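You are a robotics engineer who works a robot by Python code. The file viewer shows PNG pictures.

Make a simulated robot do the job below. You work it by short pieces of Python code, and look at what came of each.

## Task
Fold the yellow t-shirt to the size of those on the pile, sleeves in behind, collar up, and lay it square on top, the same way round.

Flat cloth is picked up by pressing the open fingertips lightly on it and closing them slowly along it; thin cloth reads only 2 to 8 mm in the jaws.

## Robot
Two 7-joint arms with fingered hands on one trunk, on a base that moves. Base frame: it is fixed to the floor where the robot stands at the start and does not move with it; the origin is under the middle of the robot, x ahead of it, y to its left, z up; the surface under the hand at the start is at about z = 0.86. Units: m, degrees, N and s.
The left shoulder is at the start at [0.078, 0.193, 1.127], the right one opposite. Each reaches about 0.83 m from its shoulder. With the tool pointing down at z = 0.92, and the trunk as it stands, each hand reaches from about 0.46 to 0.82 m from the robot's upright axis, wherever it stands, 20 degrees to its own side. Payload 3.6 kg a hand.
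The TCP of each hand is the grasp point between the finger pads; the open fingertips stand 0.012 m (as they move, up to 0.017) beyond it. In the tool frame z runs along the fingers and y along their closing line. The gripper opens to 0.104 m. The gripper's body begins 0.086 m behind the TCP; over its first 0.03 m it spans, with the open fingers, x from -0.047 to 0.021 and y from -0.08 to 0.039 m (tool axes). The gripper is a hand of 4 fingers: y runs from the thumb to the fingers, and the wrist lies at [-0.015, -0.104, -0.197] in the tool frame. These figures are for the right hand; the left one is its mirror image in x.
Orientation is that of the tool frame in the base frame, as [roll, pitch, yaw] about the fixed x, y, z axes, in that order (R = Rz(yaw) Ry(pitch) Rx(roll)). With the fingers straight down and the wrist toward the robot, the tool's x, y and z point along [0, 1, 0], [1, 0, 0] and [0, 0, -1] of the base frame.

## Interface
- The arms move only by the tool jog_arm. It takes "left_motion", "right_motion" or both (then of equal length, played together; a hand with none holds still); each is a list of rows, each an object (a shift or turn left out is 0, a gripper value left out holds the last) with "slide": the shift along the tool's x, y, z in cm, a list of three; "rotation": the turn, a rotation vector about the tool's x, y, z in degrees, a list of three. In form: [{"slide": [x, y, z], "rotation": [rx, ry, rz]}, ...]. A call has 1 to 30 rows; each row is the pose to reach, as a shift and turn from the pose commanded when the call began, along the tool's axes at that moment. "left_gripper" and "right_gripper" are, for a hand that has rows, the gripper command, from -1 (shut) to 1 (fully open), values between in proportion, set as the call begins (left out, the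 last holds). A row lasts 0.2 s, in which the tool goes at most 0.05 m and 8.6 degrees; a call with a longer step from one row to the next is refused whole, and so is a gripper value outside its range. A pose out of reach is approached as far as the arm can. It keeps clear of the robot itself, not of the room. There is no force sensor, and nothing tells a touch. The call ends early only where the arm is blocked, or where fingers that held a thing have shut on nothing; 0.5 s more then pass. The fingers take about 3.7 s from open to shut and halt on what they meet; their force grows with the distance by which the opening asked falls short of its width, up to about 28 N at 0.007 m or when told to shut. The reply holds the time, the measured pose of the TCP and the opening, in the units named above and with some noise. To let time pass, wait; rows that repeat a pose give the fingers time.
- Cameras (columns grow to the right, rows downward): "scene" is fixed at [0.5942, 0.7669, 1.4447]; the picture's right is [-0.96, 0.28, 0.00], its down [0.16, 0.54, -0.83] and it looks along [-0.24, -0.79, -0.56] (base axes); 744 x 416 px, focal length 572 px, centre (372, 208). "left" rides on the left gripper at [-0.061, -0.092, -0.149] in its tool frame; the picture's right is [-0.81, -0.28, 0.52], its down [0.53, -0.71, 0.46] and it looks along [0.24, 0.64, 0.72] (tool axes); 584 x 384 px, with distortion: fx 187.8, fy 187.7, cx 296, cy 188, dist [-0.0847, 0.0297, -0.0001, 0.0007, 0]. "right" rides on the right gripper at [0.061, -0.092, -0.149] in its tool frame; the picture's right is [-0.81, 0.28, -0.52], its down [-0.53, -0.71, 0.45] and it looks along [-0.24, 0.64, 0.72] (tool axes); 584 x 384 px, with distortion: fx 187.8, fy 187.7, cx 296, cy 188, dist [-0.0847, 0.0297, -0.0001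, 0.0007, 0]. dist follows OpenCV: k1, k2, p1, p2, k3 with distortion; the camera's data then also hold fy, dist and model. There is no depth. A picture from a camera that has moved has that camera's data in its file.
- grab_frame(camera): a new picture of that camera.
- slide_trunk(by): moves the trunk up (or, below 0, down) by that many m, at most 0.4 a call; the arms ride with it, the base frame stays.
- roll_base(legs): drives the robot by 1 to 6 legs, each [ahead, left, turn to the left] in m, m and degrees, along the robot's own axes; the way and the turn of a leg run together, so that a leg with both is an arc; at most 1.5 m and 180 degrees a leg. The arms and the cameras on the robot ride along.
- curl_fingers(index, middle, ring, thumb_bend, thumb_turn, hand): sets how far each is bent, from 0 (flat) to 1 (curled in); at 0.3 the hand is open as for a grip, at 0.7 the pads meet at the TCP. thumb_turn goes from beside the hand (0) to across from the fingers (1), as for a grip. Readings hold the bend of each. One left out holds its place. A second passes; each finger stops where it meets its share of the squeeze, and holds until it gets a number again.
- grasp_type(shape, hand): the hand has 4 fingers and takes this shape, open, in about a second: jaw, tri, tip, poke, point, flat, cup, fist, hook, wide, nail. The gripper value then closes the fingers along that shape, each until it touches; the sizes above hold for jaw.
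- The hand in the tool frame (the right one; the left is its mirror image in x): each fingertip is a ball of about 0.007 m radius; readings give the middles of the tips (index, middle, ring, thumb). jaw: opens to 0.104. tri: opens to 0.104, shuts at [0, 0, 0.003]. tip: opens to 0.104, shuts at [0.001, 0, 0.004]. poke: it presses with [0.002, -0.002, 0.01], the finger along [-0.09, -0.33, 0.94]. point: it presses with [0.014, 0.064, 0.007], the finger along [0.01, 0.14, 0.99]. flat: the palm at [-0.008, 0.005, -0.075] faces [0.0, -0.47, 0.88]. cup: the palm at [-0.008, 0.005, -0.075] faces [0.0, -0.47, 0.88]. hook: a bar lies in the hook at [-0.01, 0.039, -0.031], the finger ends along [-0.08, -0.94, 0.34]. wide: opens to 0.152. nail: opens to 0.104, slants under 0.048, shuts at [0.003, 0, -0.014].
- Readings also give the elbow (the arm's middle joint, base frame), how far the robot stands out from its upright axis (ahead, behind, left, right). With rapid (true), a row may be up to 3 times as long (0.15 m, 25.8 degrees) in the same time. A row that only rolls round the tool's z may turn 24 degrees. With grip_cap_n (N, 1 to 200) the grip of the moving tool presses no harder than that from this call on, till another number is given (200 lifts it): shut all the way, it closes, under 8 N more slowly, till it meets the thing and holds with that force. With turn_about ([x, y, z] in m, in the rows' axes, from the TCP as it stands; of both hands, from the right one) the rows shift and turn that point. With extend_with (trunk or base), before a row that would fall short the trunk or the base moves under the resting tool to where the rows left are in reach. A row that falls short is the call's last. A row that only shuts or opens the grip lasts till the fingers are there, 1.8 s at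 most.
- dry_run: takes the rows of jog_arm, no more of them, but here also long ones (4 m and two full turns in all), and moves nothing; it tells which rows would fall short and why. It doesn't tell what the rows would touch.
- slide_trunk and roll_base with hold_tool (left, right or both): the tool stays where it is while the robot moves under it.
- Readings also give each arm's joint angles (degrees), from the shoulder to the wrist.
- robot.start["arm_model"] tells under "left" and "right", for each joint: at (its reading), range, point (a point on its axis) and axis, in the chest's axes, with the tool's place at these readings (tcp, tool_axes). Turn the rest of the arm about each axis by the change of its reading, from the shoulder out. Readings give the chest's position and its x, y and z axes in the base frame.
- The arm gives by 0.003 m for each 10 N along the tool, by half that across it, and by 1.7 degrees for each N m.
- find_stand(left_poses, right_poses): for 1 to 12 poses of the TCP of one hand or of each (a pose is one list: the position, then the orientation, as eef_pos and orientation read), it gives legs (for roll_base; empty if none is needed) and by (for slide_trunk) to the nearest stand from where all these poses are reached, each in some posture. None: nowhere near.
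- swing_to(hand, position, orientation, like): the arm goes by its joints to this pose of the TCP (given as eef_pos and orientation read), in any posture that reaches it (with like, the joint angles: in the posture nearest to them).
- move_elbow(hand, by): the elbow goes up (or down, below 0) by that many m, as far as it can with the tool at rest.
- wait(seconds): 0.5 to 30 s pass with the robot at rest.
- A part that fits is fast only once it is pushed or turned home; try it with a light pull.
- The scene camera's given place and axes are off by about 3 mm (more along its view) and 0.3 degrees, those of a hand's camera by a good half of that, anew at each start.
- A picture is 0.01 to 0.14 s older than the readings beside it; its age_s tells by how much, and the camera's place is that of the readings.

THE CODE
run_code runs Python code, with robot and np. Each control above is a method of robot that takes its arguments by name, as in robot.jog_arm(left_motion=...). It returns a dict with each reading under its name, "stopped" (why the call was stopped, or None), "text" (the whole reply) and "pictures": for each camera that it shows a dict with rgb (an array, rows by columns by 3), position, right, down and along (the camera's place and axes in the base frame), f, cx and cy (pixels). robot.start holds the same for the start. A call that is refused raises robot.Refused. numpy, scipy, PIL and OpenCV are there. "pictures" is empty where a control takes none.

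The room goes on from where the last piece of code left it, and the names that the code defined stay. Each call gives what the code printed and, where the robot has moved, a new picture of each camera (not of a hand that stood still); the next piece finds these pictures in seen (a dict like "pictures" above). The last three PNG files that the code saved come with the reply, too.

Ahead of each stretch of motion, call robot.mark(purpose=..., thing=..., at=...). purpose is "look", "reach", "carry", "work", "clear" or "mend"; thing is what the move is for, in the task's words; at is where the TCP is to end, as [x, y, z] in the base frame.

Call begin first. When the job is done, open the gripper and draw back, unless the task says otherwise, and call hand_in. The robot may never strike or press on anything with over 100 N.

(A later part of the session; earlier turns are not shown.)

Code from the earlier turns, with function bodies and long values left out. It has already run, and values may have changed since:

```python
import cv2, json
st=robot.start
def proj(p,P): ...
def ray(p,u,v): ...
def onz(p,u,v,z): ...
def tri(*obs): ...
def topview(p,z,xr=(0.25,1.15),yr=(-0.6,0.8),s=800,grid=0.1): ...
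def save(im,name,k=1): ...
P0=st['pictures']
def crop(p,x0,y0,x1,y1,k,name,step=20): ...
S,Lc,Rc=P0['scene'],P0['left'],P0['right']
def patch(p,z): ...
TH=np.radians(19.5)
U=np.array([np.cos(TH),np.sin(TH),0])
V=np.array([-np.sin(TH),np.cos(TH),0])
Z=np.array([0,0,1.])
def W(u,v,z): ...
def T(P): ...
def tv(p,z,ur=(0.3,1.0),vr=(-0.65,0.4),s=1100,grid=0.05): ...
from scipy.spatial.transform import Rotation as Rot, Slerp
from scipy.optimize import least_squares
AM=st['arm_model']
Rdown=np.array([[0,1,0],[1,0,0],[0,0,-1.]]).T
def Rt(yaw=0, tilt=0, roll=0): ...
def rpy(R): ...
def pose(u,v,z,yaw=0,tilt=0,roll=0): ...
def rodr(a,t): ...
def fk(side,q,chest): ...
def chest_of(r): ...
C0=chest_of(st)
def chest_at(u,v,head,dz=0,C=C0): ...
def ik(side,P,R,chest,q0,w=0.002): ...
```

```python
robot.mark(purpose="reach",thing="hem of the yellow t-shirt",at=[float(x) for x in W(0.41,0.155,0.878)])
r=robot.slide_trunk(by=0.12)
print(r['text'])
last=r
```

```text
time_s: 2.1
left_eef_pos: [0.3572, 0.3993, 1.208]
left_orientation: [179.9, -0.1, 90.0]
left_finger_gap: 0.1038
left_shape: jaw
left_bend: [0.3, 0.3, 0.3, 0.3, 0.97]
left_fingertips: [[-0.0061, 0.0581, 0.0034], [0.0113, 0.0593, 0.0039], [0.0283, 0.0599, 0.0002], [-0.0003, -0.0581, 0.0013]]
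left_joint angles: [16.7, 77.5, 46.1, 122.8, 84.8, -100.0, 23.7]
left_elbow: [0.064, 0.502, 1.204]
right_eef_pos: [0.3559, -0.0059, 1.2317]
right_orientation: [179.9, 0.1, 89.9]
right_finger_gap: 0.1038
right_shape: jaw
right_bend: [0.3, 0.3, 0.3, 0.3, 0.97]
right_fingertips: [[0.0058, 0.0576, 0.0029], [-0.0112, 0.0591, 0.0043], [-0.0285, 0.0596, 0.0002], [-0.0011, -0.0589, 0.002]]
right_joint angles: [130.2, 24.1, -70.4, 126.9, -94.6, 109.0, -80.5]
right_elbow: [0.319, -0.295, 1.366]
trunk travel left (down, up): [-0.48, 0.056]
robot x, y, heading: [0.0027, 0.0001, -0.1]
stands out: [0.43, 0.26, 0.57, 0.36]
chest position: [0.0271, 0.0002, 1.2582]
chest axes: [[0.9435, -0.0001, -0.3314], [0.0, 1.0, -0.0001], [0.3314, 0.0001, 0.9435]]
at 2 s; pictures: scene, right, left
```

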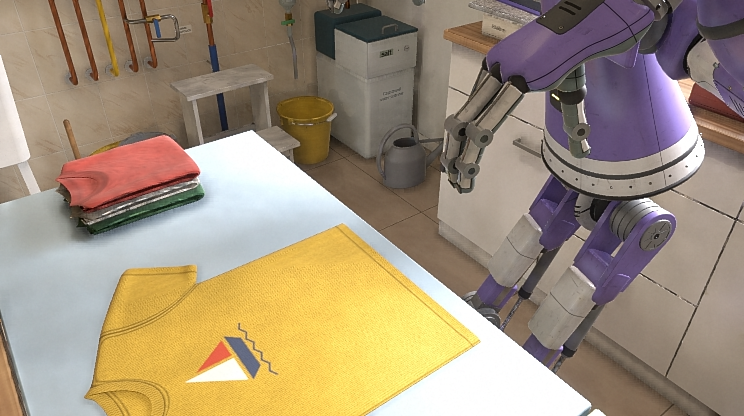

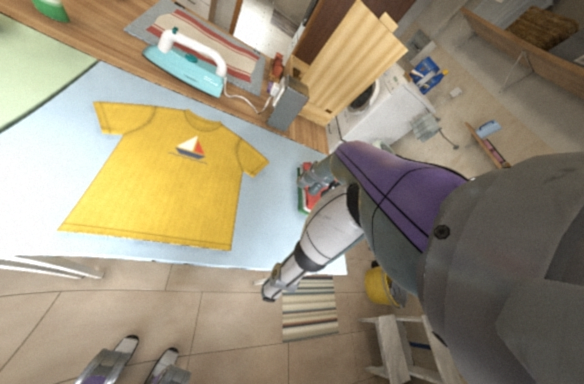

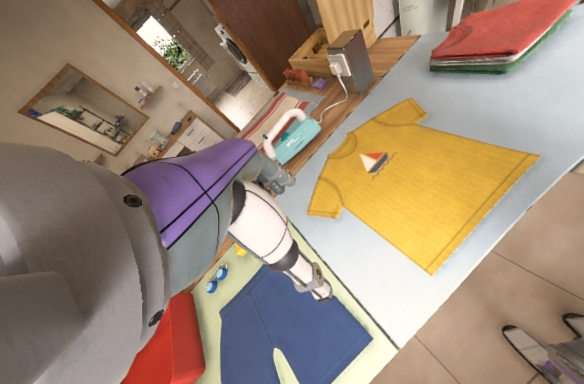

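```python
P1=dict(seen); C1=chest_of(r)
def mirror(q): return np.array([q[0],q[1],q[2],q[3],q[4]+180,-q[5],q[6]+180])
for bu in (0.09,0.12,0.15):
  ch=chest_at(bu,0.0,0,C=C1)
  for side,sg in (('left',1),('right',-1)):
    q=np.array(r[side+'_joint angles'])
    for (u,v,z,yaw,tilt) in [(0.42,0.25,1.1,-25,0),(0.42,0.15,1.0,-45,0),(0.41,0.14,0.878,-45,0),(0.43,0.14,1.1,-45,10),(0.44,0.14,1.33,-40,30),(0.6,0.14,1.1,-30,15),(0.79,0.14,0.878,-10,0)]:
        q,e=ik(side,W(u,sg*v,z),Rt(sg*yaw,tilt),ch,q)
        pts=fk(side,q,ch)[2]
        print(bu,side,(u,z),q.round(0),round(e,2),T(pts[3]),T(pts[5]))
save(tv(P1['left'],0.92,ur=(0.45,0.9),vr=(-0.7,-0.25),s=2000),'a.png')
save(tv(P1['scene'],0.92,ur=(0.45,0.9),vr=(-0.7,-0.25),s=2000),'b.png')
crop(P1['left'],400,0,584,130,6,'c.png')
```

```text
0.09 left (0.42, 1.1) [ 16.  73.  25. 143.  83. -82.  23.] 1.01 [0.158 0.495 1.172] [0.344 0.315 1.3  ]
0.09 left (0.42, 1.0) [ 32.  54. -15. 143.  63. -81.  10.] 1.08 [0.205 0.442 1.075] [0.372 0.239 1.197]
0.09 left (0.41, 0.878) [ 13.  50. -23. 137.  40. -64.   4.] 0.0 [0.141 0.426 1.042] [0.347 0.224 1.075]
0.09 left (0.43, 1.1) [ 49.  62. -13. 143.  81. -77.  16.] 2.04 [0.237 0.465 1.134] [0.372 0.256 1.281]
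0.09 left (0.44, 1.33) [ 90.  59.  -9. 138.  93. -85.  35.] 0.0 [0.303 0.456 1.225] [0.305 0.273 1.449]
0.09 left (0.6, 1.1) [ 67.  50. -35. 122.  56. -72.  23.] 0.0 [0.309 0.422 1.127] [0.476 0.229 1.263]
0.09 left (0.79, 0.878) [ 79.  14. -50.  42.  41. -50.  11.] 0.0 [0.412 0.244 1.112] [0.69  0.173 1.075]
0.09 right (0.42, 1.1) [ 124.   96.  -91.  143.  -93.   65. -156.] 1.0 [ 0.132 -0.506  1.25 ] [ 0.344 -0.315  1.3  ]
0.09 right (0.42, 1.0) [ 110.   77. -104.  143. -116.   48. -152.] 1.08 [ 0.235 -0.49   1.245] [ 0.372 -0.239  1.197]
0.09 right (0.41, 0.878) [  85.   70. -107.  137. -154.   41. -134.] 0.0 [ 0.255 -0.475  1.187] [ 0.347 -0.224  1.075]
0.09 right (0.43, 1.1) [ 119.   81.  -92.  143.  -94.   49. -160.] 2.04 [ 0.211 -0.496  1.263] [ 0.372 -0.256  1.281]
0.09 right (0.44, 1.33) [ 141.   81.  -71.  138.  -78.   57. -149.] 0.0 [ 0.196 -0.496  1.3  ] [ 0.305 -0.273  1.449]
0.09 right (0.6, 1.1) [ 112.   64.  -90.  122. -119.   47. -139.] 0.0 [ 0.3   -0.459  1.258] [ 0.476 -0.229  1.264]
0.09 right (0.79, 0.878) [  92.   18.  -91.   42. -111.   38. -157.] 0.0 [ 0.428 -0.262  1.16 ] [ 0.69  -0.173  1.075]
0.12 left (0.42, 1.1) [ 16.  66.  30. 143.  88. -91.  19.] 2.67 [0.185 0.484 1.139] [0.364 0.329 1.305]
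0.12 left (0.42, 1.0) [ 29.  57. -13. 143.  68. -80.   9.] 3.05 [0.224 0.45  1.082] [0.399 0.249 1.194]
0.12 left (0.41, 0.878) [  6.  51. -20. 141.  37. -63.   4.] 0.0 [0.144 0.429 1.047] [0.347 0.224 1.075]
0.12 left (0.43, 1.1) [ 48.  66. -11. 143.  88. -74.  14.] 3.95 [0.254 0.476 1.15 ] [0.399 0.266 1.285]
0.12 left (0.44, 1.33) [ 92.  64.  -8. 141.  98. -83.  38.] 0.0 [0.308 0.472 1.238] [0.305 0.273 1.449]
0.12 left (0.6, 1.1) [ 66.  55. -36. 129.  56. -71.  28.] 0.0 [0.322 0.439 1.137] [0.476 0.229 1.263]
0.12 left (0.79, 0.878) [ 74.  20. -52.  58.  38. -55.  20.] 0.0 [0.421 0.28  1.092] [0.69  0.173 1.075]
0.12 right (0.42, 1.1) [ 132.  100.  -97.  143.  -86.   69. -161.] 2.66 [ 0.144 -0.505  1.238] [ 0.364 -0.329  1.305]
0.12 right (0.42, 1.0) [ 117.   79. -113.  143. -110.   45. -157.] 3.04 [ 0.255 -0.493  1.252] [ 0.399 -0.249  1.194]
0.12 right (0.41, 0.878) [  86.   71. -113.  141. -162.   42. -128.] 0.0 [ 0.276 -0.48   1.192] [ 0.347 -0.224  1.075]
0.12 right (0.43, 1.1) [ 126.   83.  -99.  143.  -86.   49. -166.] 3.94 [ 0.229 -0.499  1.266] [ 0.399 -0.266  1.285]
0.12 right (0.44, 1.33) [ 151.   84.  -76.  141.  -74.   58. -147.] 0.0 [ 0.207 -0.5    1.297] [ 0.305 -0.273  1.449]
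0.12 right (0.6, 1.1) [ 117.   67.  -96.  129. -122.   47. -134.] 0.0 [ 0.313 -0.468  1.268] [ 0.476 -0.229  1.264]
0.12 right (0.79, 0.878) [  95.   25. -100.   58. -117.   38. -141.] 0.0 [ 0.45  -0.301  1.175] [ 0.69  -0.173  1.075]
0.15 left (0.42, 1.1) [  16.   60.   36.  143.   93. -100.   16.] 4.24 [0.212 0.471 1.109] [0.381 0.346 1.307]
0.15 left (0.42, 1.0) [ 24.  58.  -8. 143.  74. -78.   6.] 4.95 [0.238 0.456 1.087] [0.425 0.261 1.189]
0.15 left (0.41, 0.878) [ -0.  55. -19. 143.  36. -58.   5.] 1.03 [0.159 0.441 1.065] [0.357 0.23  1.068]
0.15 left (0.43, 1.1) [ 45.  72.  -9. 143.  95. -70.  11.] 5.83 [0.265 0.488 1.172] [0.425 0.276 1.288]
0.15 left (0.44, 1.33) [ 55. 101.  20. 143. 118. -50.  27.] 0.54 [0.176 0.497 1.326] [0.31  0.275 1.455]
0.15 left (0.6, 1.1) [ 61.  56. -30. 135.  56. -74.  30.] 0.0 [0.337 0.444 1.129] [0.476 0.229 1.263]
0.15 left (0.79, 0.878) [ 68.  24. -48.  70.  34. -60.  24.] 0.0 [0.43  0.3   1.073] [0.69  0.173 1.075]
0.15 right (0.42, 1.1) [ 139.  105. -101.  143.  -81.   73. -166.] 4.22 [ 0.153 -0.501  1.22 ] [ 0.381 -0.346  1.307]
0.15 right (0.42, 1.0) [ 121.   81. -118.  143. -103.   43. -164.] 4.95 [ 0.27  -0.497  1.253] [ 0.425 -0.261  1.189]
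0.15 right (0.41, 0.878) [  71.   75. -101.  143. -163.   41. -133.] 1.03 [ 0.278 -0.486  1.179] [ 0.357 -0.231  1.069]
0.15 right (0.43, 1.1) [  93.   85.  -63.  143.  -80.   54. -171.] 5.82 [ 0.25  -0.501  1.249] [ 0.426 -0.275  1.289]
0.15 right (0.44, 1.33) [ 126.   84.  -44.  143.  -69.   65. -145.] 0.53 [ 0.241 -0.501  1.287] [ 0.31  -0.275  1.455]
0.15 right (0.6, 1.1) [  93.   69.  -69.  135. -123.   56. -137.] 0.0 [ 0.329 -0.475  1.224] [ 0.476 -0.229  1.264]
0.15 right (0.79, 0.878) [  84.   31.  -80.   70. -132.   49. -141.] 0.0 [ 0.453 -0.329  1.136] [ 0.69  -0.173  1.075]
at 2 s; pictures: a.png, b.png, c.png
```

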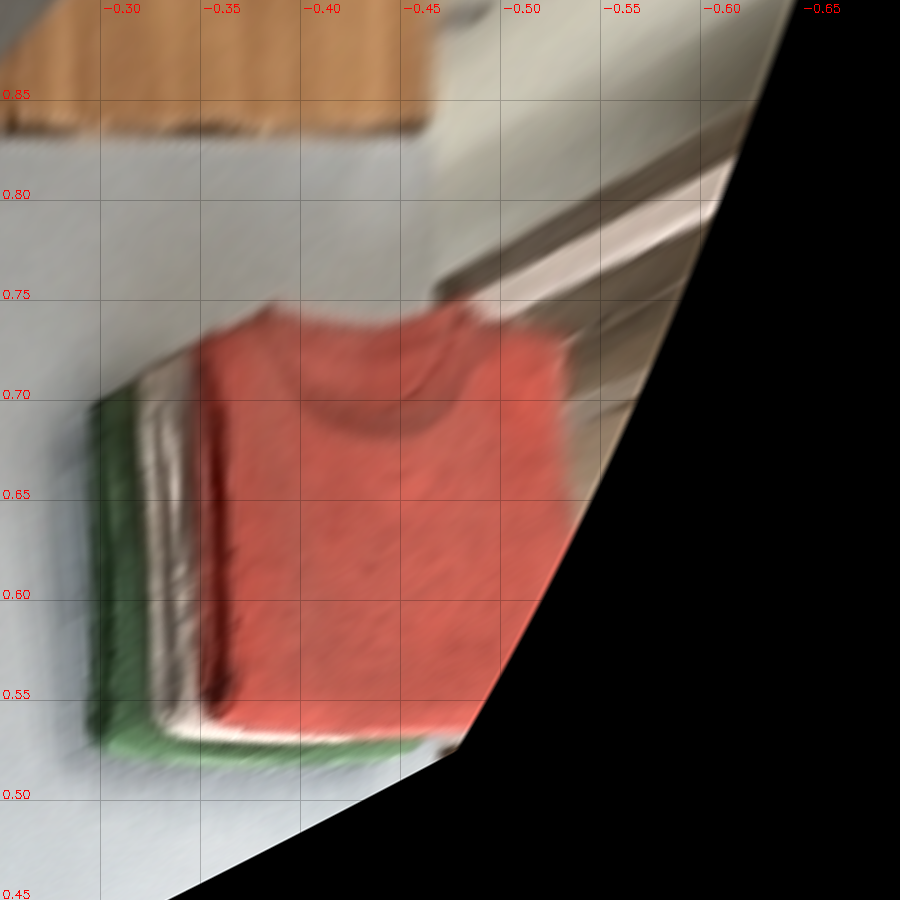

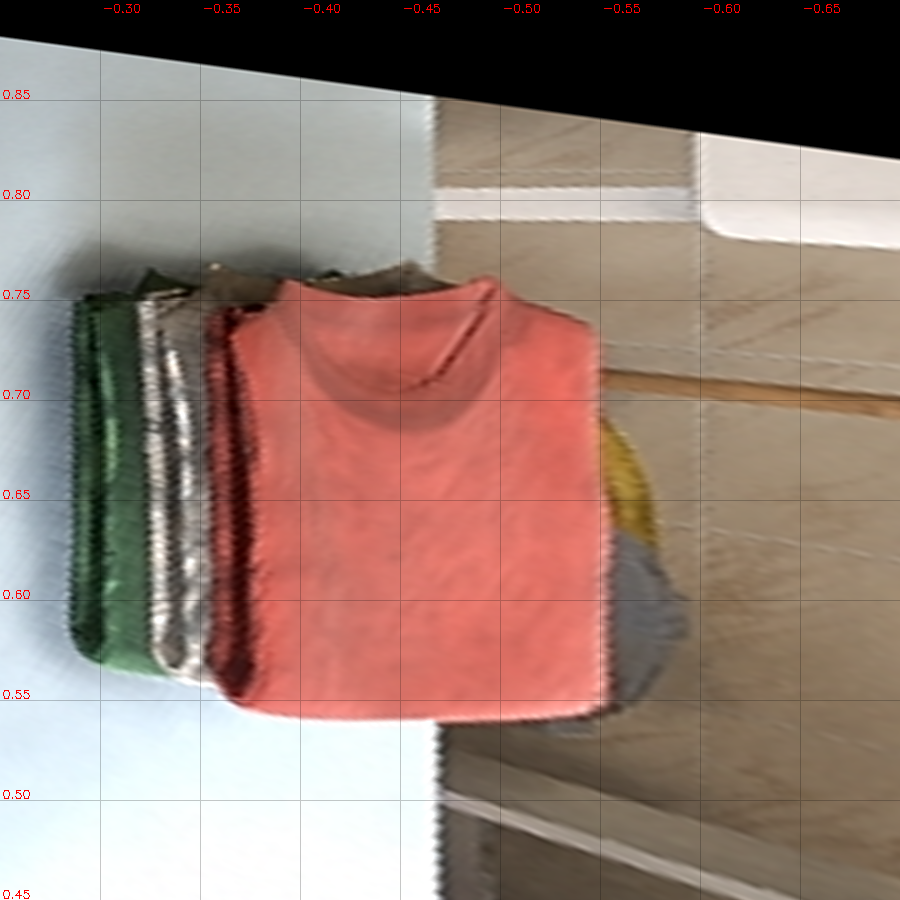

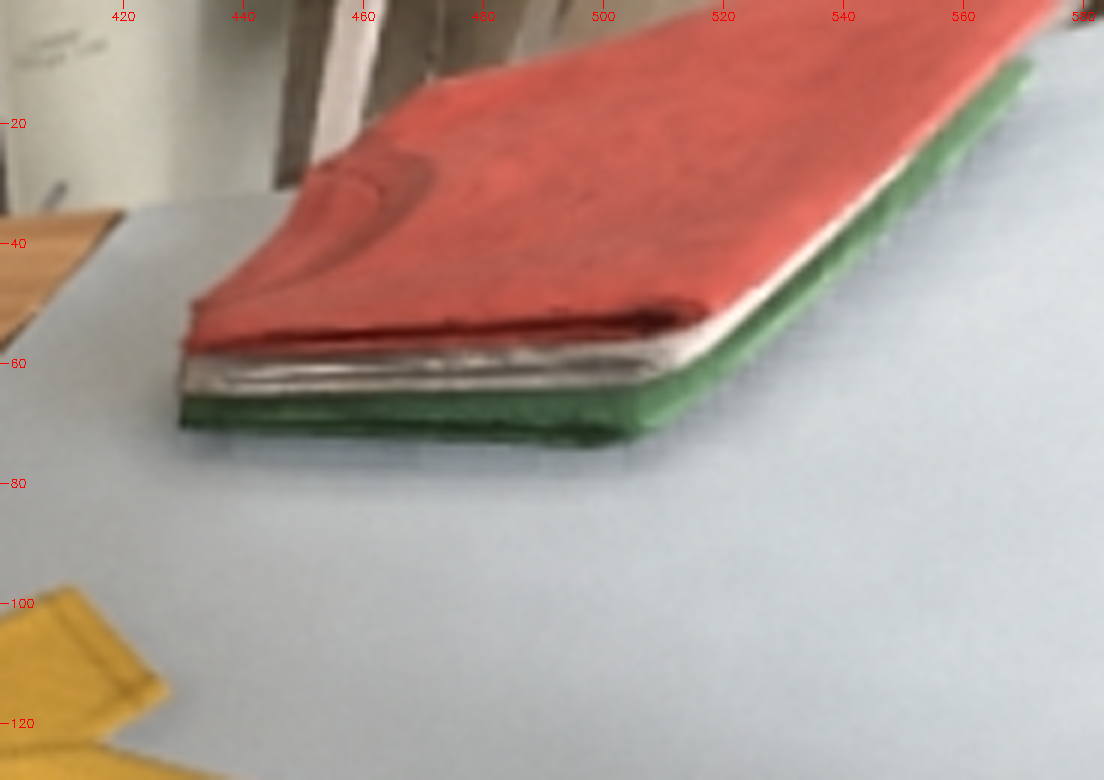

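```python
from scipy.interpolate import PchipInterpolator
def meas(r,s): return np.array(r[s+'_eef_pos'],float), Rot.from_euler('xyz',r[s+'_orientation'],degrees=True).as_matrix()
CMD={s:meas(r,s) for s in ('left','right')}
def K(u,v,z,yaw=0,tilt=0,roll=0): return (W(u,v,z),Rt(yaw,tilt,roll))
def rows_of(s,poses):
    p0,R0=CMD[s]
    return [{'slide':[float(x) for x in (R0.T@(p-p0))*100],'rotation':[float(x) for x in Rot.from_matrix(R0.T@R).as_rotvec(degrees=True)]} for p,R in poses]
def virt(P,bu,bv,head,r):
    # pose as it would be relative to the robot, if the robot stood at (bu,bv,head)
    x,y,h=r['robot x, y, heading']
    Rz=Rot.from_euler('z',h-(np.degrees(TH)+head),degrees=True).as_matrix()
    return (np.array([x,y,0])+Rz@(P[0]-W(bu,bv,0)),Rz@P[1])
def dry(L=None,R=None):
    kw={}
    if L: kw['left_motion']=rows_of('left',L)
    if R: kw['right_motion']=rows_of('right',R)
    try: return robot.dry_run(**kw)['text']
    except robot.Refused as e: return 'REFUSED '+str(e)
keys=[(0.46,0.19,1.02,-35,0),(0.41,0.14,0.90,-45,0),(0.41,0.14,0.878,-45,0),(0.44,0.14,0.97,-45,0),(0.48,0.14,1.1,-45,5),(0.46,0.14,1.25,-45,15),(0.37,0.14,1.33,-45,15),(0.57,0.14,1.1,-30,10),(0.78,0.14,0.885,-10,0)]
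for bu in (0.08,0.04):
    L=[virt(K(u,v,z,y,t),bu,0,0,r) for u,v,z,y,t in keys]; R_=[virt(K(u,-v,z,-y,t),bu,0,0,r) for u,v,z,y,t in keys]
    print(bu,dry(L,R_))
```

```text
0.08 every row is in reach
left fingertips at the last pose, as now bent (base frame): [[0.758, 0.122, 0.883], [0.762, 0.139, 0.882], [0.766, 0.156, 0.886], [0.643, 0.149, 0.884]]
right fingertips at the last pose, as now bent (base frame): [[0.757, -0.125, 0.882], [0.761, -0.141, 0.881], [0.764, -0.158, 0.885], [0.643, -0.151, 0.883]]
0.04 left hand would fall short: row 9 (row 9: the arm is stretched; short by 0.02 m and 1.0 degrees; the last pose is in reach with the trunk moved by -0.15 m; with extend_with the robot looks for a place from which the rows are in reach)
right hand would fall short: row 9 (row 9: joint 7 at its end (1 is at the shoulder); short by 0.026 m and 2.0 degrees; the last pose is in reach with the trunk moved by -0.15 m; with extend_with the robot looks for a place from which the rows are in reach)
left fingertips at the last pose, as now bent (base frame): [[0.798, 0.122, 0.883], [0.802, 0.139, 0.882], [0.806, 0.155, 0.886], [0.683, 0.149, 0.884]]
right fingertips at the last pose, as now bent (base frame): [[0.797, -0.125, 0.882], [0.801, -0.142, 0.881], [0.804, -0.158, 0.885], [0.683, -0.151, 0.883]]
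at 2 s; pictures: scene
```

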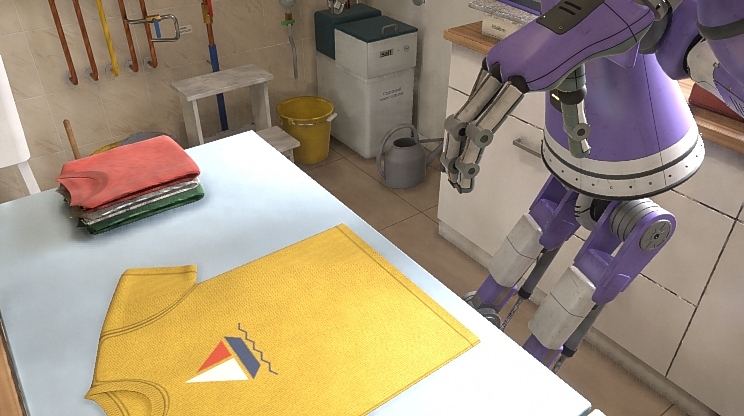

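```python
v0=-0.03
for bu in (0.09,0.11):
    bv=-0.015
    VV=lambda ks:[virt(K(*k),bu,bv,0,r) for k in ks]
    L=[(u,0.018+v if i<5 else v0+v,z,y,t) for i,(u,v,z,y,t) in enumerate(keys)]
    R_=[(u,0.018-v if i<5 else v0-v,z,-y,t) for i,(u,v,z,y,t) in enumerate(keys)]
    # left flap: left far, right near
    L+=[(0.77,v0+0.15,0.93,-60,0),(0.77,v0+0.14,0.878,-60,0),(0.77,v0+0.09,0.92,-60,0),(0.77,v0+0.03,0.885,-60,-10)]
    R_+=[(0.55,v0+0.1,0.95,70,0),(0.52,v0+0.21,0.878,80,0),(0.52,v0+0.10,0.98,80,10),(0.52,v0-0.04,0.885,80,25)]
    print(bu,dry(VV(L),VV(R_)).split('left fingertips')[0])
    L=[(0.5,0.2,1.0,-45,0),(0.55,v0-0.1,0.95,-70,0),(0.52,v0-0.21,0.878,-80,0),(0.52,v0-0.10,0.98,-80,10),(0.52,v0+0.04,0.885,-80,25),(0.45,v0+0.07,0.94,-55,0),(0.40,v0+0.07,0.878,-55,0),(0.6,v0+0.07,1.05,-45,0),(0.78,v0+0.07,0.89,-30,0)]
    R_=[(0.6,-0.15,1.1,20,0),(0.77,v0-0.15,0.93,60,0),(0.77,v0-0.14,0.878,60,0),(0.77,v0-0.09,0.92,60,0),(0.77,v0-0.03,0.885,60,-10),(0.45,v0-0.07,0.94,55,0),(0.40,v0-0.07,0.878,55,0),(0.6,v0-0.07,1.05,45,0),(0.78,v0-0.07,0.89,30,0)]
    print(bu,dry(VV(L),VV(R_)).split('left fingertips')[0])
```

```text
0.09 left hand would fall short: row 10, 11, 12, 13 (row 10: the arm is stretched; short by 0.007 m and 7.0 degrees; the last pose is in reach with the trunk moved by -0.1 m; with extend_with the robot looks for a place from which the rows are in reach)
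right hand would fall short: row 1, 11, 12, 13 (row 1: joint 4 at its end (1 is at the shoulder); short by 0.12 m and 16.0 degrees; another posture of the arm reaches the last pose; with extend_with the robot looks for a place from which the rows are in reach)

0.09 right hand would fall short: row 2, 3, 4, 5, 6, 9 (row 2: joint 7 at its end (1 is at the shoulder); short by 0.137 m and 23.0 degrees; another posture of the arm reaches the last pose; with extend_with the robot looks for a place from which the rows are in reach)

0.11 left hand would fall short: row 11, 13 (row 11: the arm is stretched; short by 0.008 m and 0.0 degrees; the last pose is in reach with the trunk moved by -0.05 m; with extend_with the robot looks for a place from which the rows are in reach)
right hand would fall short: row 1, 2, 3, 4, 5 (row 1: joint 4 at its end (1 is at the shoulder); short by 0.146 m and 20.0 degrees; another posture of the arm reaches the last pose; with extend_with the robot looks for a place from which the rows are in reach)

0.11 right hand would fall short: row 2, 3, 4, 5, 6, 9 (row 2: joint 7 at its end (1 is at the shoulder); short by 0.127 m and 21.0 degrees; another posture of the arm reaches the last pose; with extend_with the robot looks for a place from which the rows are in reach)
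at 2 s; pictures: scene
```

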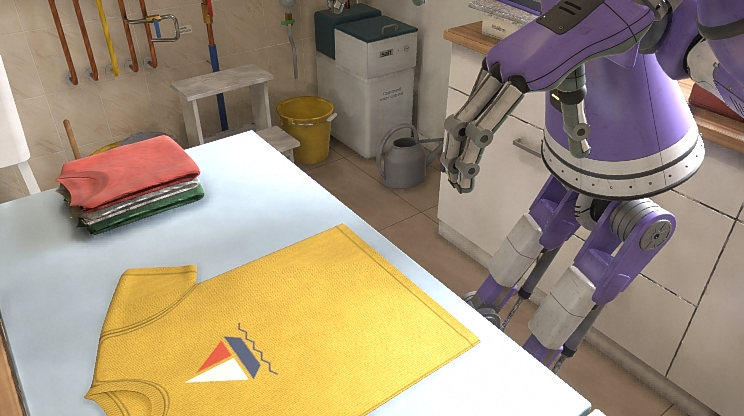

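```python
def leg_to(bu,bv,head,r):
    x,y,h=r['robot x, y, heading']; dh=np.degrees(TH)+head-h
    d=Rot.from_euler('z',-(h+dh/2),degrees=True).as_matrix()@(W(bu,bv,0)-[x,y,0])
    k=np.sinc(np.radians(dh/2)/np.pi)
    return [float(d[0]/k),float(d[1]/k),float(dh)]
def show(r):
    print('t',r['time_s'],'stopped',r['stopped'])
    for s in ('left','right'):
        p,R=meas(r,s); e=Rot.from_matrix(R@Rdown.T).as_euler('xyz',degrees=True)
        print(s,'uvz',np.round(T(p),4).tolist(),'yaw/tilt/roll',np.round([e[2]-np.degrees(TH),-e[1],e[0]],1),'err mm',np.round(1000*(T(p)-T(CMD[s][0])),1),'gap',r[s+'_finger_gap'],'q',r[s+'_joint angles'],'elbow',T(r[s+'_elbow']))
        print('    tips',np.round([T(p+R@np.array(t)) for t in r[s+'_fingertips']],4).tolist())
    x,y,h=r['robot x, y, heading']; print('base',T([x,y,0]),round(h-np.degrees(TH),1),'chest',T(r['chest position']),r['trunk travel left (down, up)'])
def sync(r,sides=('left','right')):
    for s in sides: CMD[s]=meas(r,s)
lg=leg_to(0.085,-0.005,0,r); print(lg)
r=robot.roll_base(legs=[lg]); sync(r); show(r)
```

```text
[0.08233333362485164, 0.009945541589651804, 19.6]
t 4.1 stopped None
left uvz [0.4397, 0.3945, 1.209] yaw/tilt/roll [-0.1 -0.   0.1] err mm [0. 0. 0.] gap 0.1038 q [16.7, 77.7, 46.1, 122.6, 85.0, -100.1, 23.7] elbow [0.147 0.497 1.205]
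    tips [[0.4978, 0.3884, 1.2056], [0.499, 0.4058, 1.2051], [0.4997, 0.4227, 1.2088], [0.3816, 0.3944, 1.2077]]
right uvz [0.4379, -0.0107, 1.2327] yaw/tilt/roll [-0.1  0.  -0.1] err mm [0. 0. 0.] gap 0.1038 q [130.3, 24.0, -70.4, 126.7, -94.4, 109.1, -80.6] elbow [ 0.401 -0.299  1.367]
    tips [[0.4956, -0.005, 1.2298], [0.497, -0.022, 1.2284], [0.4975, -0.0393, 1.2325], [0.379, -0.0117, 1.2307]]
base [ 0.084 -0.006  0.   ] 0.1 chest [ 0.109 -0.004  1.258] [-0.477, 0.059]
at 4 s; pictures: scene, right, left
```

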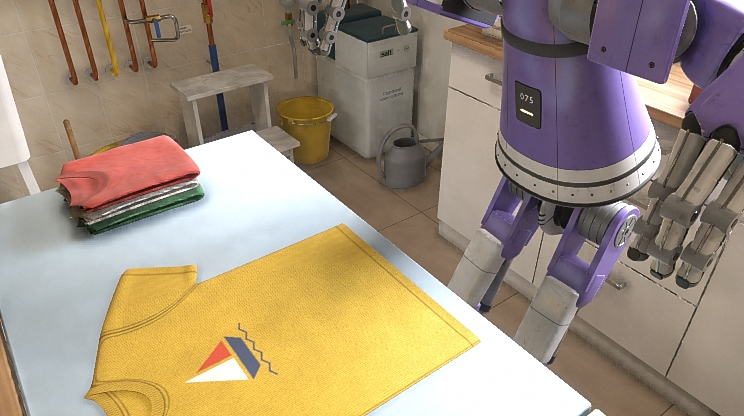

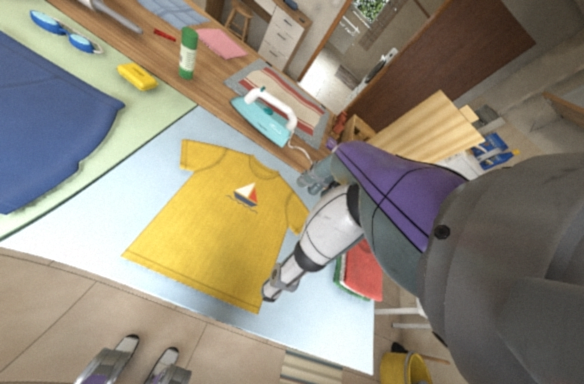

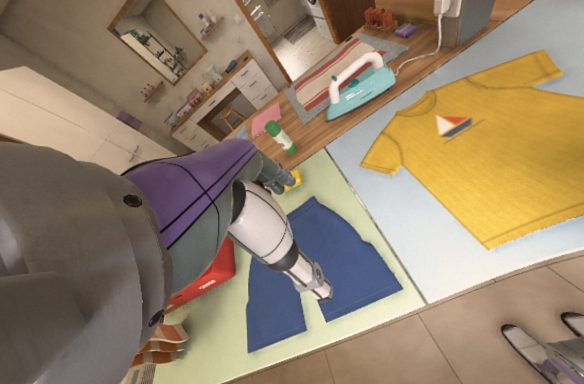

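```python
P2=dict(seen); C2=chest_of(r)
kp=K(0.45,-0.16,1.02,40,0)
q,e=ik('right',*kp,C2,np.array([50,60,-40,135,60,-65,15.])); print(q,e,T(fk('right',q,C2)[2][3]))
q0=np.array(r['right_joint angles'])
for a in np.linspace(0,1,9): 
    p,R,pts=fk('right',q0+(q-q0)*a,C2); print(round(a,2),T(p),T(pts[3]))
robot.mark(purpose="reach",thing="right hem corner of the yellow t-shirt",at=[float(x) for x in W(0.412,-0.118,0.878)])
try:
    r=robot.swing_to(hand='right',position=[float(x) for x in kp[0]],orientation=[float(x) for x in rpy(kp[1])],like=[float(x) for x in q])
    CMD['right']=kp; show(r)
except robot.Refused as e: print('refused',e)
```

```text
[ 53.221  65.577 -35.769 140.77   63.111 -71.623  23.353] 0.00022705541066716462 [ 0.228 -0.474  1.145]
0.0 [ 0.438 -0.011  1.233] [ 0.401 -0.299  1.367]
0.12 [0.35  0.045 1.211] [ 0.405 -0.326  1.319]
0.25 [0.286 0.079 1.269] [ 0.399 -0.353  1.274]
0.38 [0.296 0.084 1.36 ] [ 0.384 -0.377  1.232]
0.5 [0.382 0.059 1.414] [ 0.36  -0.401  1.197]
0.62 [0.493 0.013 1.384] [ 0.33  -0.422  1.169]
0.75 [ 0.563 -0.043  1.273] [ 0.296 -0.442  1.151]
0.88 [ 0.548 -0.102  1.131] [ 0.261 -0.459  1.143]
1.0 [ 0.45 -0.16  1.02] [ 0.228 -0.474  1.145]
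t 8.3 stopped None
left uvz [0.4399, 0.3946, 1.2091] yaw/tilt/roll [-0.1 -0.   0.1] err mm [0.2 0.  0.1] gap 0.1038 q [16.8, 77.7, 46.2, 122.6, 85.0, -100.1, 23.7] elbow [0.147 0.497 1.205]
    tips [[0.498, 0.3884, 1.2057], [0.4993, 0.4058, 1.2052], [0.4999, 0.4228, 1.2089], [0.3818, 0.3944, 1.2078]]
right uvz [0.45, -0.16, 1.0194] yaw/tilt/roll [40.1  0.   0. ] err mm [ 0.   0.  -0.6] gap 0.1038 q [52.8, 65.5, -35.4, 140.8, 63.1, -71.6, 23.1] elbow [ 0.228 -0.474  1.144]
    tips [[0.4903, -0.1185, 1.0165], [0.5024, -0.1305, 1.0151], [0.5135, -0.1427, 1.0194], [0.4057, -0.1988, 1.0174]]
base [ 0.084 -0.005  0.   ] 0.1 chest [ 0.11  -0.004  1.258] [-0.477, 0.059]
at 8 s; pictures: scene, right
```

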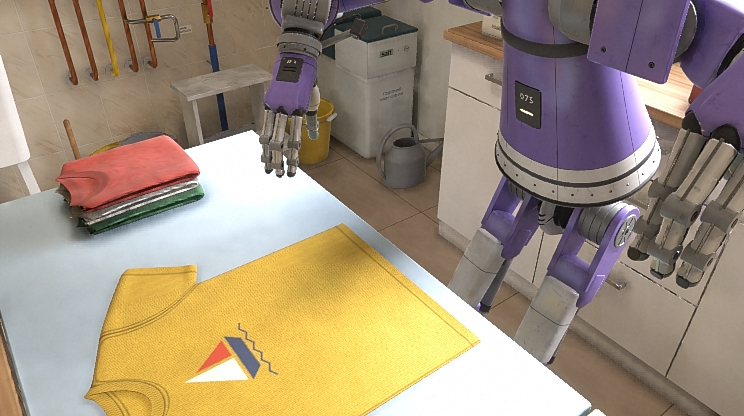

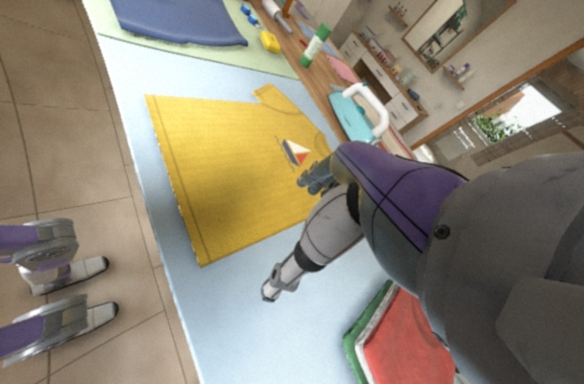

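```python
def par(P):
    e=Rot.from_matrix(P[1]@Rdown.T).as_euler('xyz',degrees=True)
    return np.r_[T(P[0]),(e[2]-np.degrees(TH)+180)%360-180,-e[1],e[0]]
def path(s,keys):
    # keys: (row, u,v,z,yaw,tilt,roll); smooth from the commanded pose
    ts=[0]+[k[0] for k in keys]; X=[par(CMD[s])]+[np.r_[k[1:],np.zeros(7-len(k))] for k in keys]
    ts=[-1.5]+ts+[ts[-1]+1.5]; X=[X[0]]+X+[X[-1]]
    f=PchipInterpolator(ts,np.array(X,float))
    return [K(*f(t)) for t in range(1,int(ts[-2])+1)]
def steps(s,P):
    Q=[CMD[s]]+P
    return round(max(np.linalg.norm(a[0]-b[0]) for a,b in zip(Q,Q[1:])),3),round(max(Rot.from_matrix(a[1].T@b[1]).magnitude() for a,b in zip(Q,Q[1:]))*57.3,1)
def gv(gap): return float(np.clip(gap/0.052-1,-1,1))
def go(L=None,R=None,gl=None,gr=None,check=True,quiet=False,**kw):
    global r
    PL=path('left',L) if L else None; PR=path('right',R) if R else None
    if check:
        d=dry(PL,PR)
        if not d.startswith('every row'): print('NOT MOVED:',d.split('left fingertips')[0]); return None
    if PL: kw['left_motion']=rows_of('left',PL)
    if PR: kw['right_motion']=rows_of('right',PR)
    if gl is not None: kw['left_gripper']=gv(gl)
    if gr is not None: kw['right_gripper']=gv(gr)
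    r=robot.jog_arm(**kw)
    if PL: CMD['left']=PL[-1]
    if PR: CMD['right']=PR[-1]
    if r['stopped']: print(r['text'])
    if not quiet: show(r)
    return r
P3=dict(seen)
L=[(6,0.465,0.30,1.08,-22),(11,0.43,0.18,0.96,-42),(15,0.414,0.153,0.905,-45)]
R_=[(8,0.43,-0.135,0.96,44),(15,0.414,-0.116,0.905,45)]
print(steps('left',path('left',L)),steps('right',path('right',R_)))
robot.mark(purpose="reach",thing="hem corners of the yellow t-shirt",at=[float(x) for x in W(0.414,0.153,0.878)])
go(L,R_,0.04,0.04)
```

```text
(np.float64(0.04), 4.9) (np.float64(0.011), 0.7)
t 11.6 stopped None
left uvz [0.4147, 0.1532, 0.905] yaw/tilt/roll [-44.9  -0.   -0. ] err mm [0.7 0.2 0. ] gap 0.039 q [18.3, 57.9, -23.3, 137.6, 47.1, -62.1, 6.8] elbow [0.153 0.447 1.076]
    tips [[0.4297, 0.1297, 0.9009], [0.4415, 0.142, 0.9016], [0.4543, 0.1529, 0.9048], [0.3949, 0.1728, 0.9025]]
right uvz [0.4138, -0.1162, 0.905] yaw/tilt/roll [45.1 -0.2 -0.2] err mm [-0.2 -0.2  0. ] gap 0.0402 q [37.7, 57.6, -47.1, 138.6, 38.7, -63.1, 21.3] elbow [ 0.205 -0.449  1.082]
    tips [[0.4279, -0.0928, 0.9005], [0.4405, -0.1054, 0.9014], [0.4531, -0.1153, 0.9052], [0.3943, -0.136, 0.9023]]
base [ 0.084 -0.005  0.   ] 0.1 chest [ 0.11  -0.004  1.258] [-0.477, 0.059]
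at 12 s; pictures: scene, right, left
```

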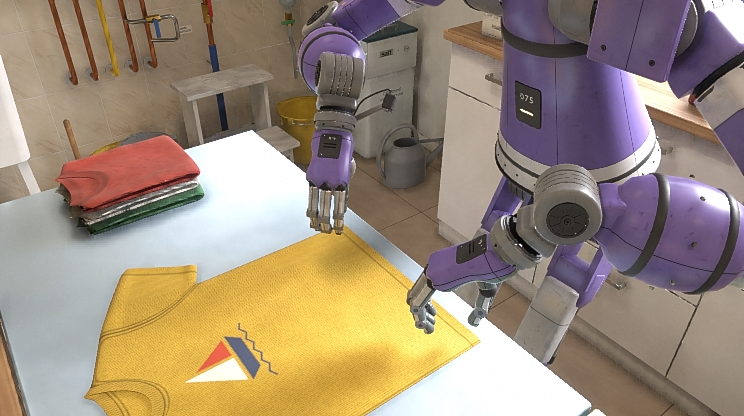

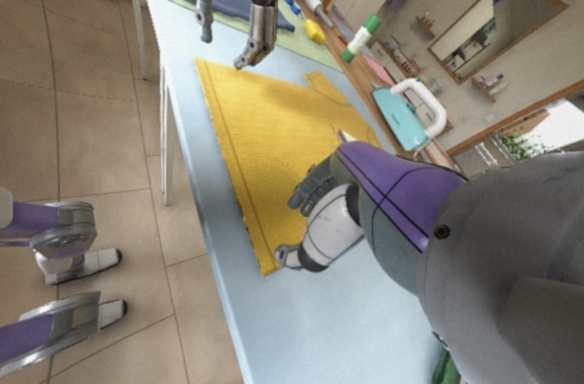

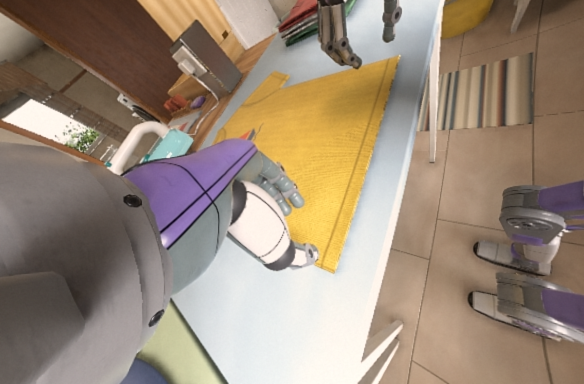

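```python
P4=dict(seen)
crop(P4['right'],170,30,350,300,4,'a.png',10); crop(P4['left'],250,30,430,300,4,'b.png',10)
def ymask(rgb):
    h=cv2.cvtColor(np.ascontiguousarray(rgb),cv2.COLOR_RGB2HSV)
    return ((h[...,0]>14)&(h[...,0]<32)&(h[...,1]>130)&(h[...,2]>70))
a=tv(P4['right'],0.864,ur=(0.33,0.53),vr=(-0.2,0.24),s=2500,grid=0.02); b=tv(P4['left'],0.864,ur=(0.33,0.53),vr=(-0.2,0.24),s=2500,grid=0.02)
save(np.vstack([a,b]),'c.png')
```

```text
at 12 s; pictures: a.png, b.png, c.png
```

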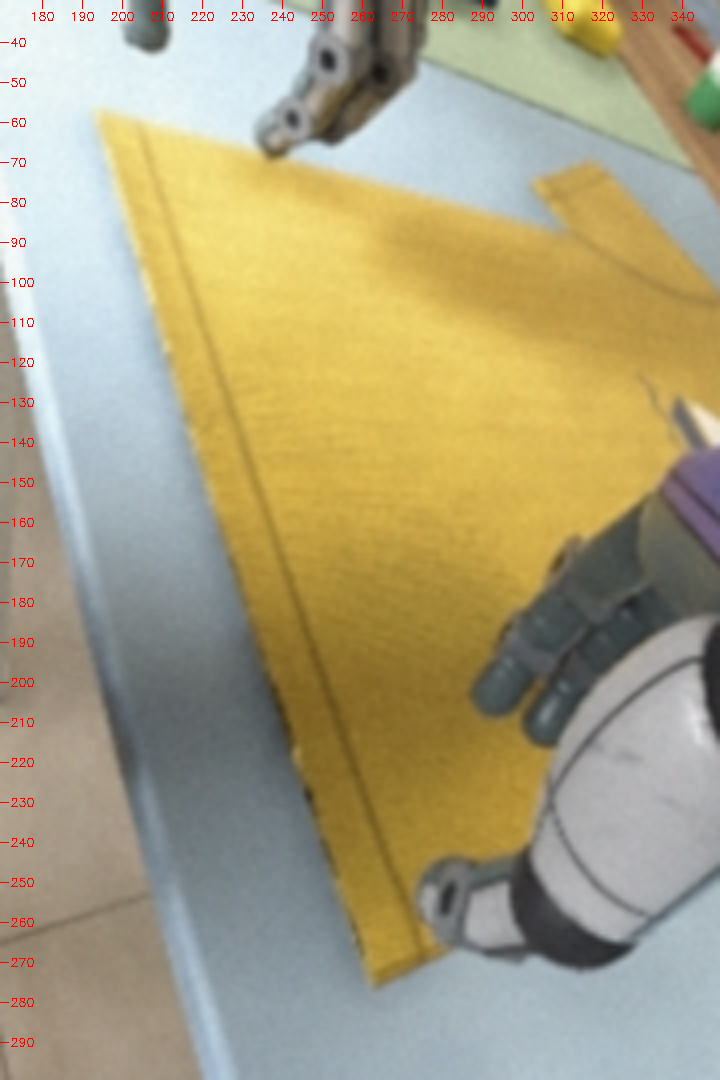

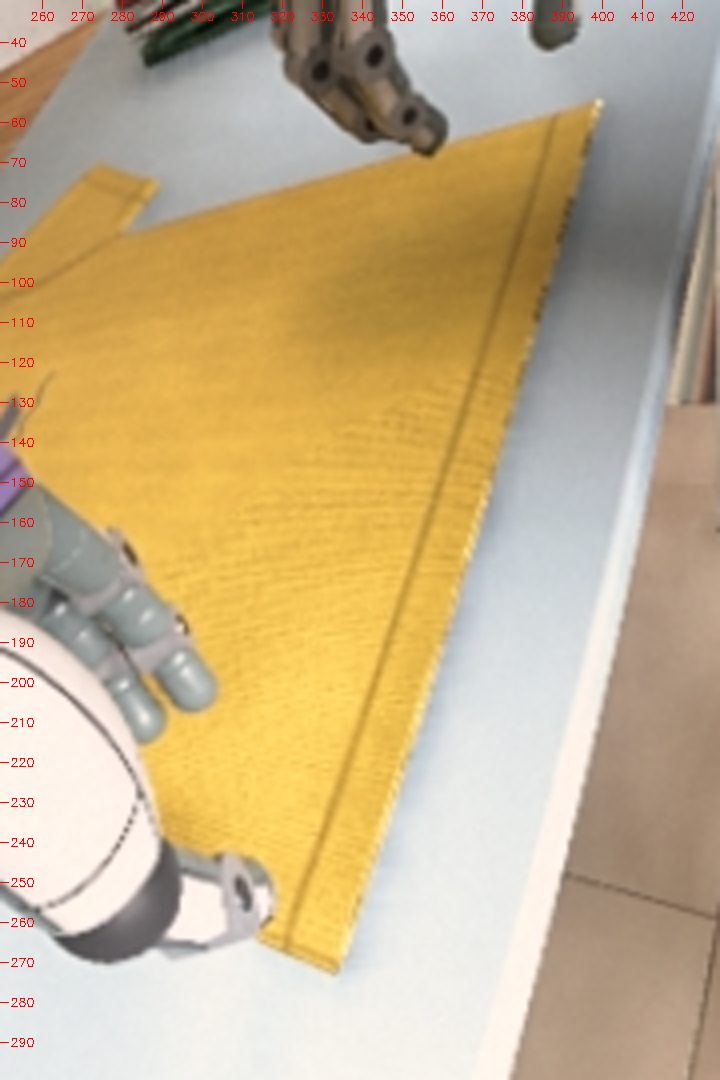

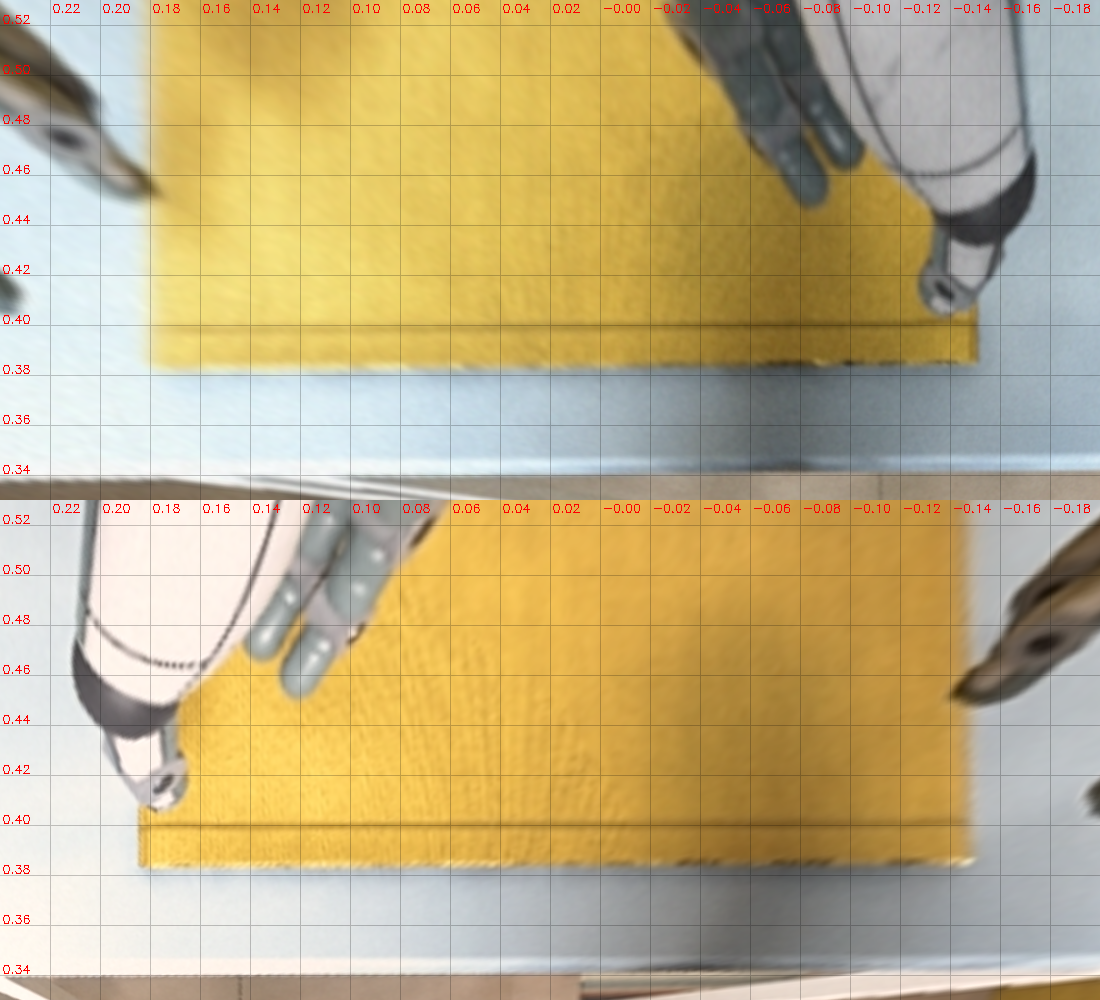

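```python
go([(4,0.415,0.154,0.877,-45,-1.2),(7,0.415,0.154,0.870,-45,-1.2)],[(4,0.415,-0.120,0.877,45,-1.2),(7,0.415,-0.120,0.870,45,-1.2)])
print(r['left_fingertips'],r['right_fingertips'],r['left_bend'],r['right_bend'])
def look(name='a.png',k=3):
    ims=[]
    for c in ('left','right'):
        p=robot.grab_frame(camera=c)['pictures'][c]; x0=210 if c=='right' else 194
        ims.append(cv2.resize(np.ascontiguousarray(p['rgb'][120:320,x0:x0+180]),None,fx=k,fy=k,interpolation=cv2.INTER_CUBIC))
    save(np.hstack(ims),name)
look()
```

```text
t 13.5 stopped None
left uvz [0.4159, 0.1533, 0.8736] yaw/tilt/roll [-44.9  -0.7   0.1] err mm [ 0.9 -0.7  3.6] gap 0.0378 q [17.1, 55.6, -26.1, 133.3, 44.0, -59.4, 4.3] elbow [0.148 0.439 1.064]
    tips [[0.4299, 0.1314, 0.8689], [0.4423, 0.143, 0.8695], [0.4555, 0.1531, 0.8731], [0.3962, 0.1731, 0.8714]]
right uvz [0.4155, -0.1192, 0.8728] yaw/tilt/roll [45.2 -0.8 -0.3] err mm [0.5 0.8 2.8] gap 0.0405 q [35.0, 56.4, -48.9, 134.0, 35.7, -59.1, 19.2] elbow [ 0.198 -0.445  1.073]
    tips [[0.4287, -0.0966, 0.8689], [0.4421, -0.1087, 0.8694], [0.4548, -0.1183, 0.8727], [0.3961, -0.1391, 0.8704]]
base [ 0.084 -0.005  0.   ] 0.1 chest [ 0.109 -0.004  1.258] [-0.477, 0.059]
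[[-0.0057, 0.0254, 0.0044], [0.0113, 0.026, 0.0038], [0.0278, 0.0282, 0.0002], [0.0, -0.0279, 0.0025]] [[0.0066, 0.0254, 0.0035], [-0.0114, 0.0262, 0.0031], [-0.0272, 0.0284, -0.0002], [-0.0002, -0.0278, 0.0028]] [0.55, 0.55, 0.54, 0.56, 1.0] [0.56, 0.55, 0.54, 0.54, 1.0]
at 13 s; pictures: scene, right, left, a.png
```

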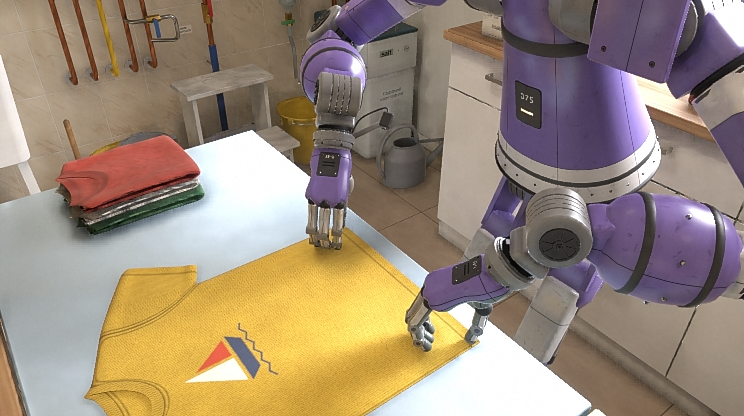

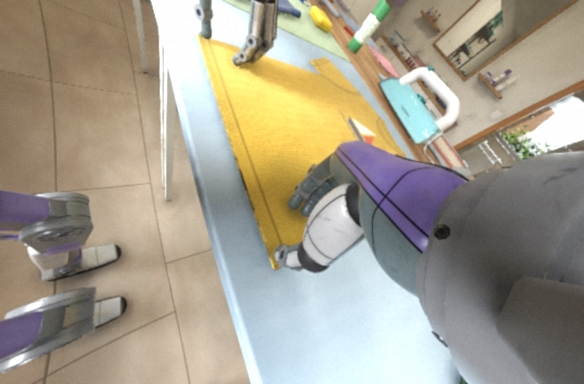

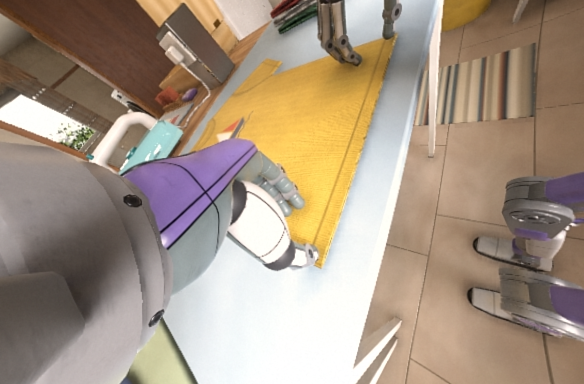

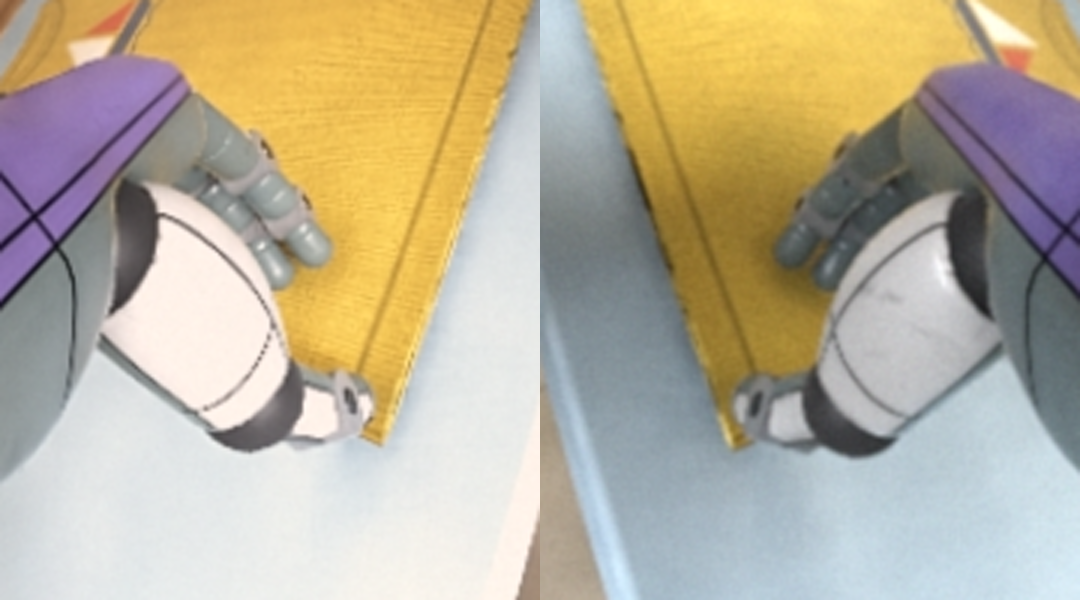

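```python
go([(2,0.415,0.151,0.8705,-45,-3),(7,0.415,0.141,0.8705,-45,-3),(10,0.415,0.141,0.8705,-45,-3)],[(2,0.415,-0.117,0.8705,45,-2),(7,0.415,-0.107,0.8705,45,-2),(10,0.415,-0.107,0.8705,45,-2)],0,0)
print(r['left_fingertips'],r['right_fingertips'],r['left_bend'],r['right_bend'])
look()
```

```text
t 16.0 stopped None
left uvz [0.4157, 0.1411, 0.8727] yaw/tilt/roll [-44.9  -2.9   0.3] err mm [0.7 0.1 2.2] gap 0.0 q [20.6, 52.1, -28.9, 133.4, 41.7, -65.2, 5.8] elbow [0.159 0.425 1.049]
    tips [[0.4117, 0.1368, 0.8697], [0.4278, 0.1475, 0.8692], [0.4337, 0.1609, 0.872], [0.4144, 0.1453, 0.8703]]
right uvz [0.4161, -0.1064, 0.874] yaw/tilt/roll [45.2 -1.6 -0.1] err mm [1.1 0.6 3.5] gap 0.0 q [36.6, 53.2, -49.8, 133.8, 35.0, -62.8, 19.7] elbow [ 0.206 -0.434  1.062]
    tips [[0.4152, -0.0999, 0.8687], [0.4243, -0.1091, 0.8688], [0.4358, -0.1259, 0.8742], [0.4086, -0.1132, 0.8691]]
base [ 0.084 -0.006  0.   ] 0.1 chest [ 0.109 -0.005  1.258] [-0.477, 0.059]
[[-0.0059, 0.0004, 0.003], [0.0131, 0.0043, 0.0034], [0.0267, -0.0011, 0.0009], [0.002, -0.0037, 0.0026]] [[0.0053, 0.0041, 0.0052], [-0.0077, 0.004, 0.0051], [-0.0277, 0.0, -0.0002], [0.0006, -0.01, 0.0052]] [0.71, 0.71, 0.72, 0.7, 1.0] [0.69, 0.7, 0.72, 0.7, 1.0]
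at 16 s; pictures: scene, right, left, a.png
```

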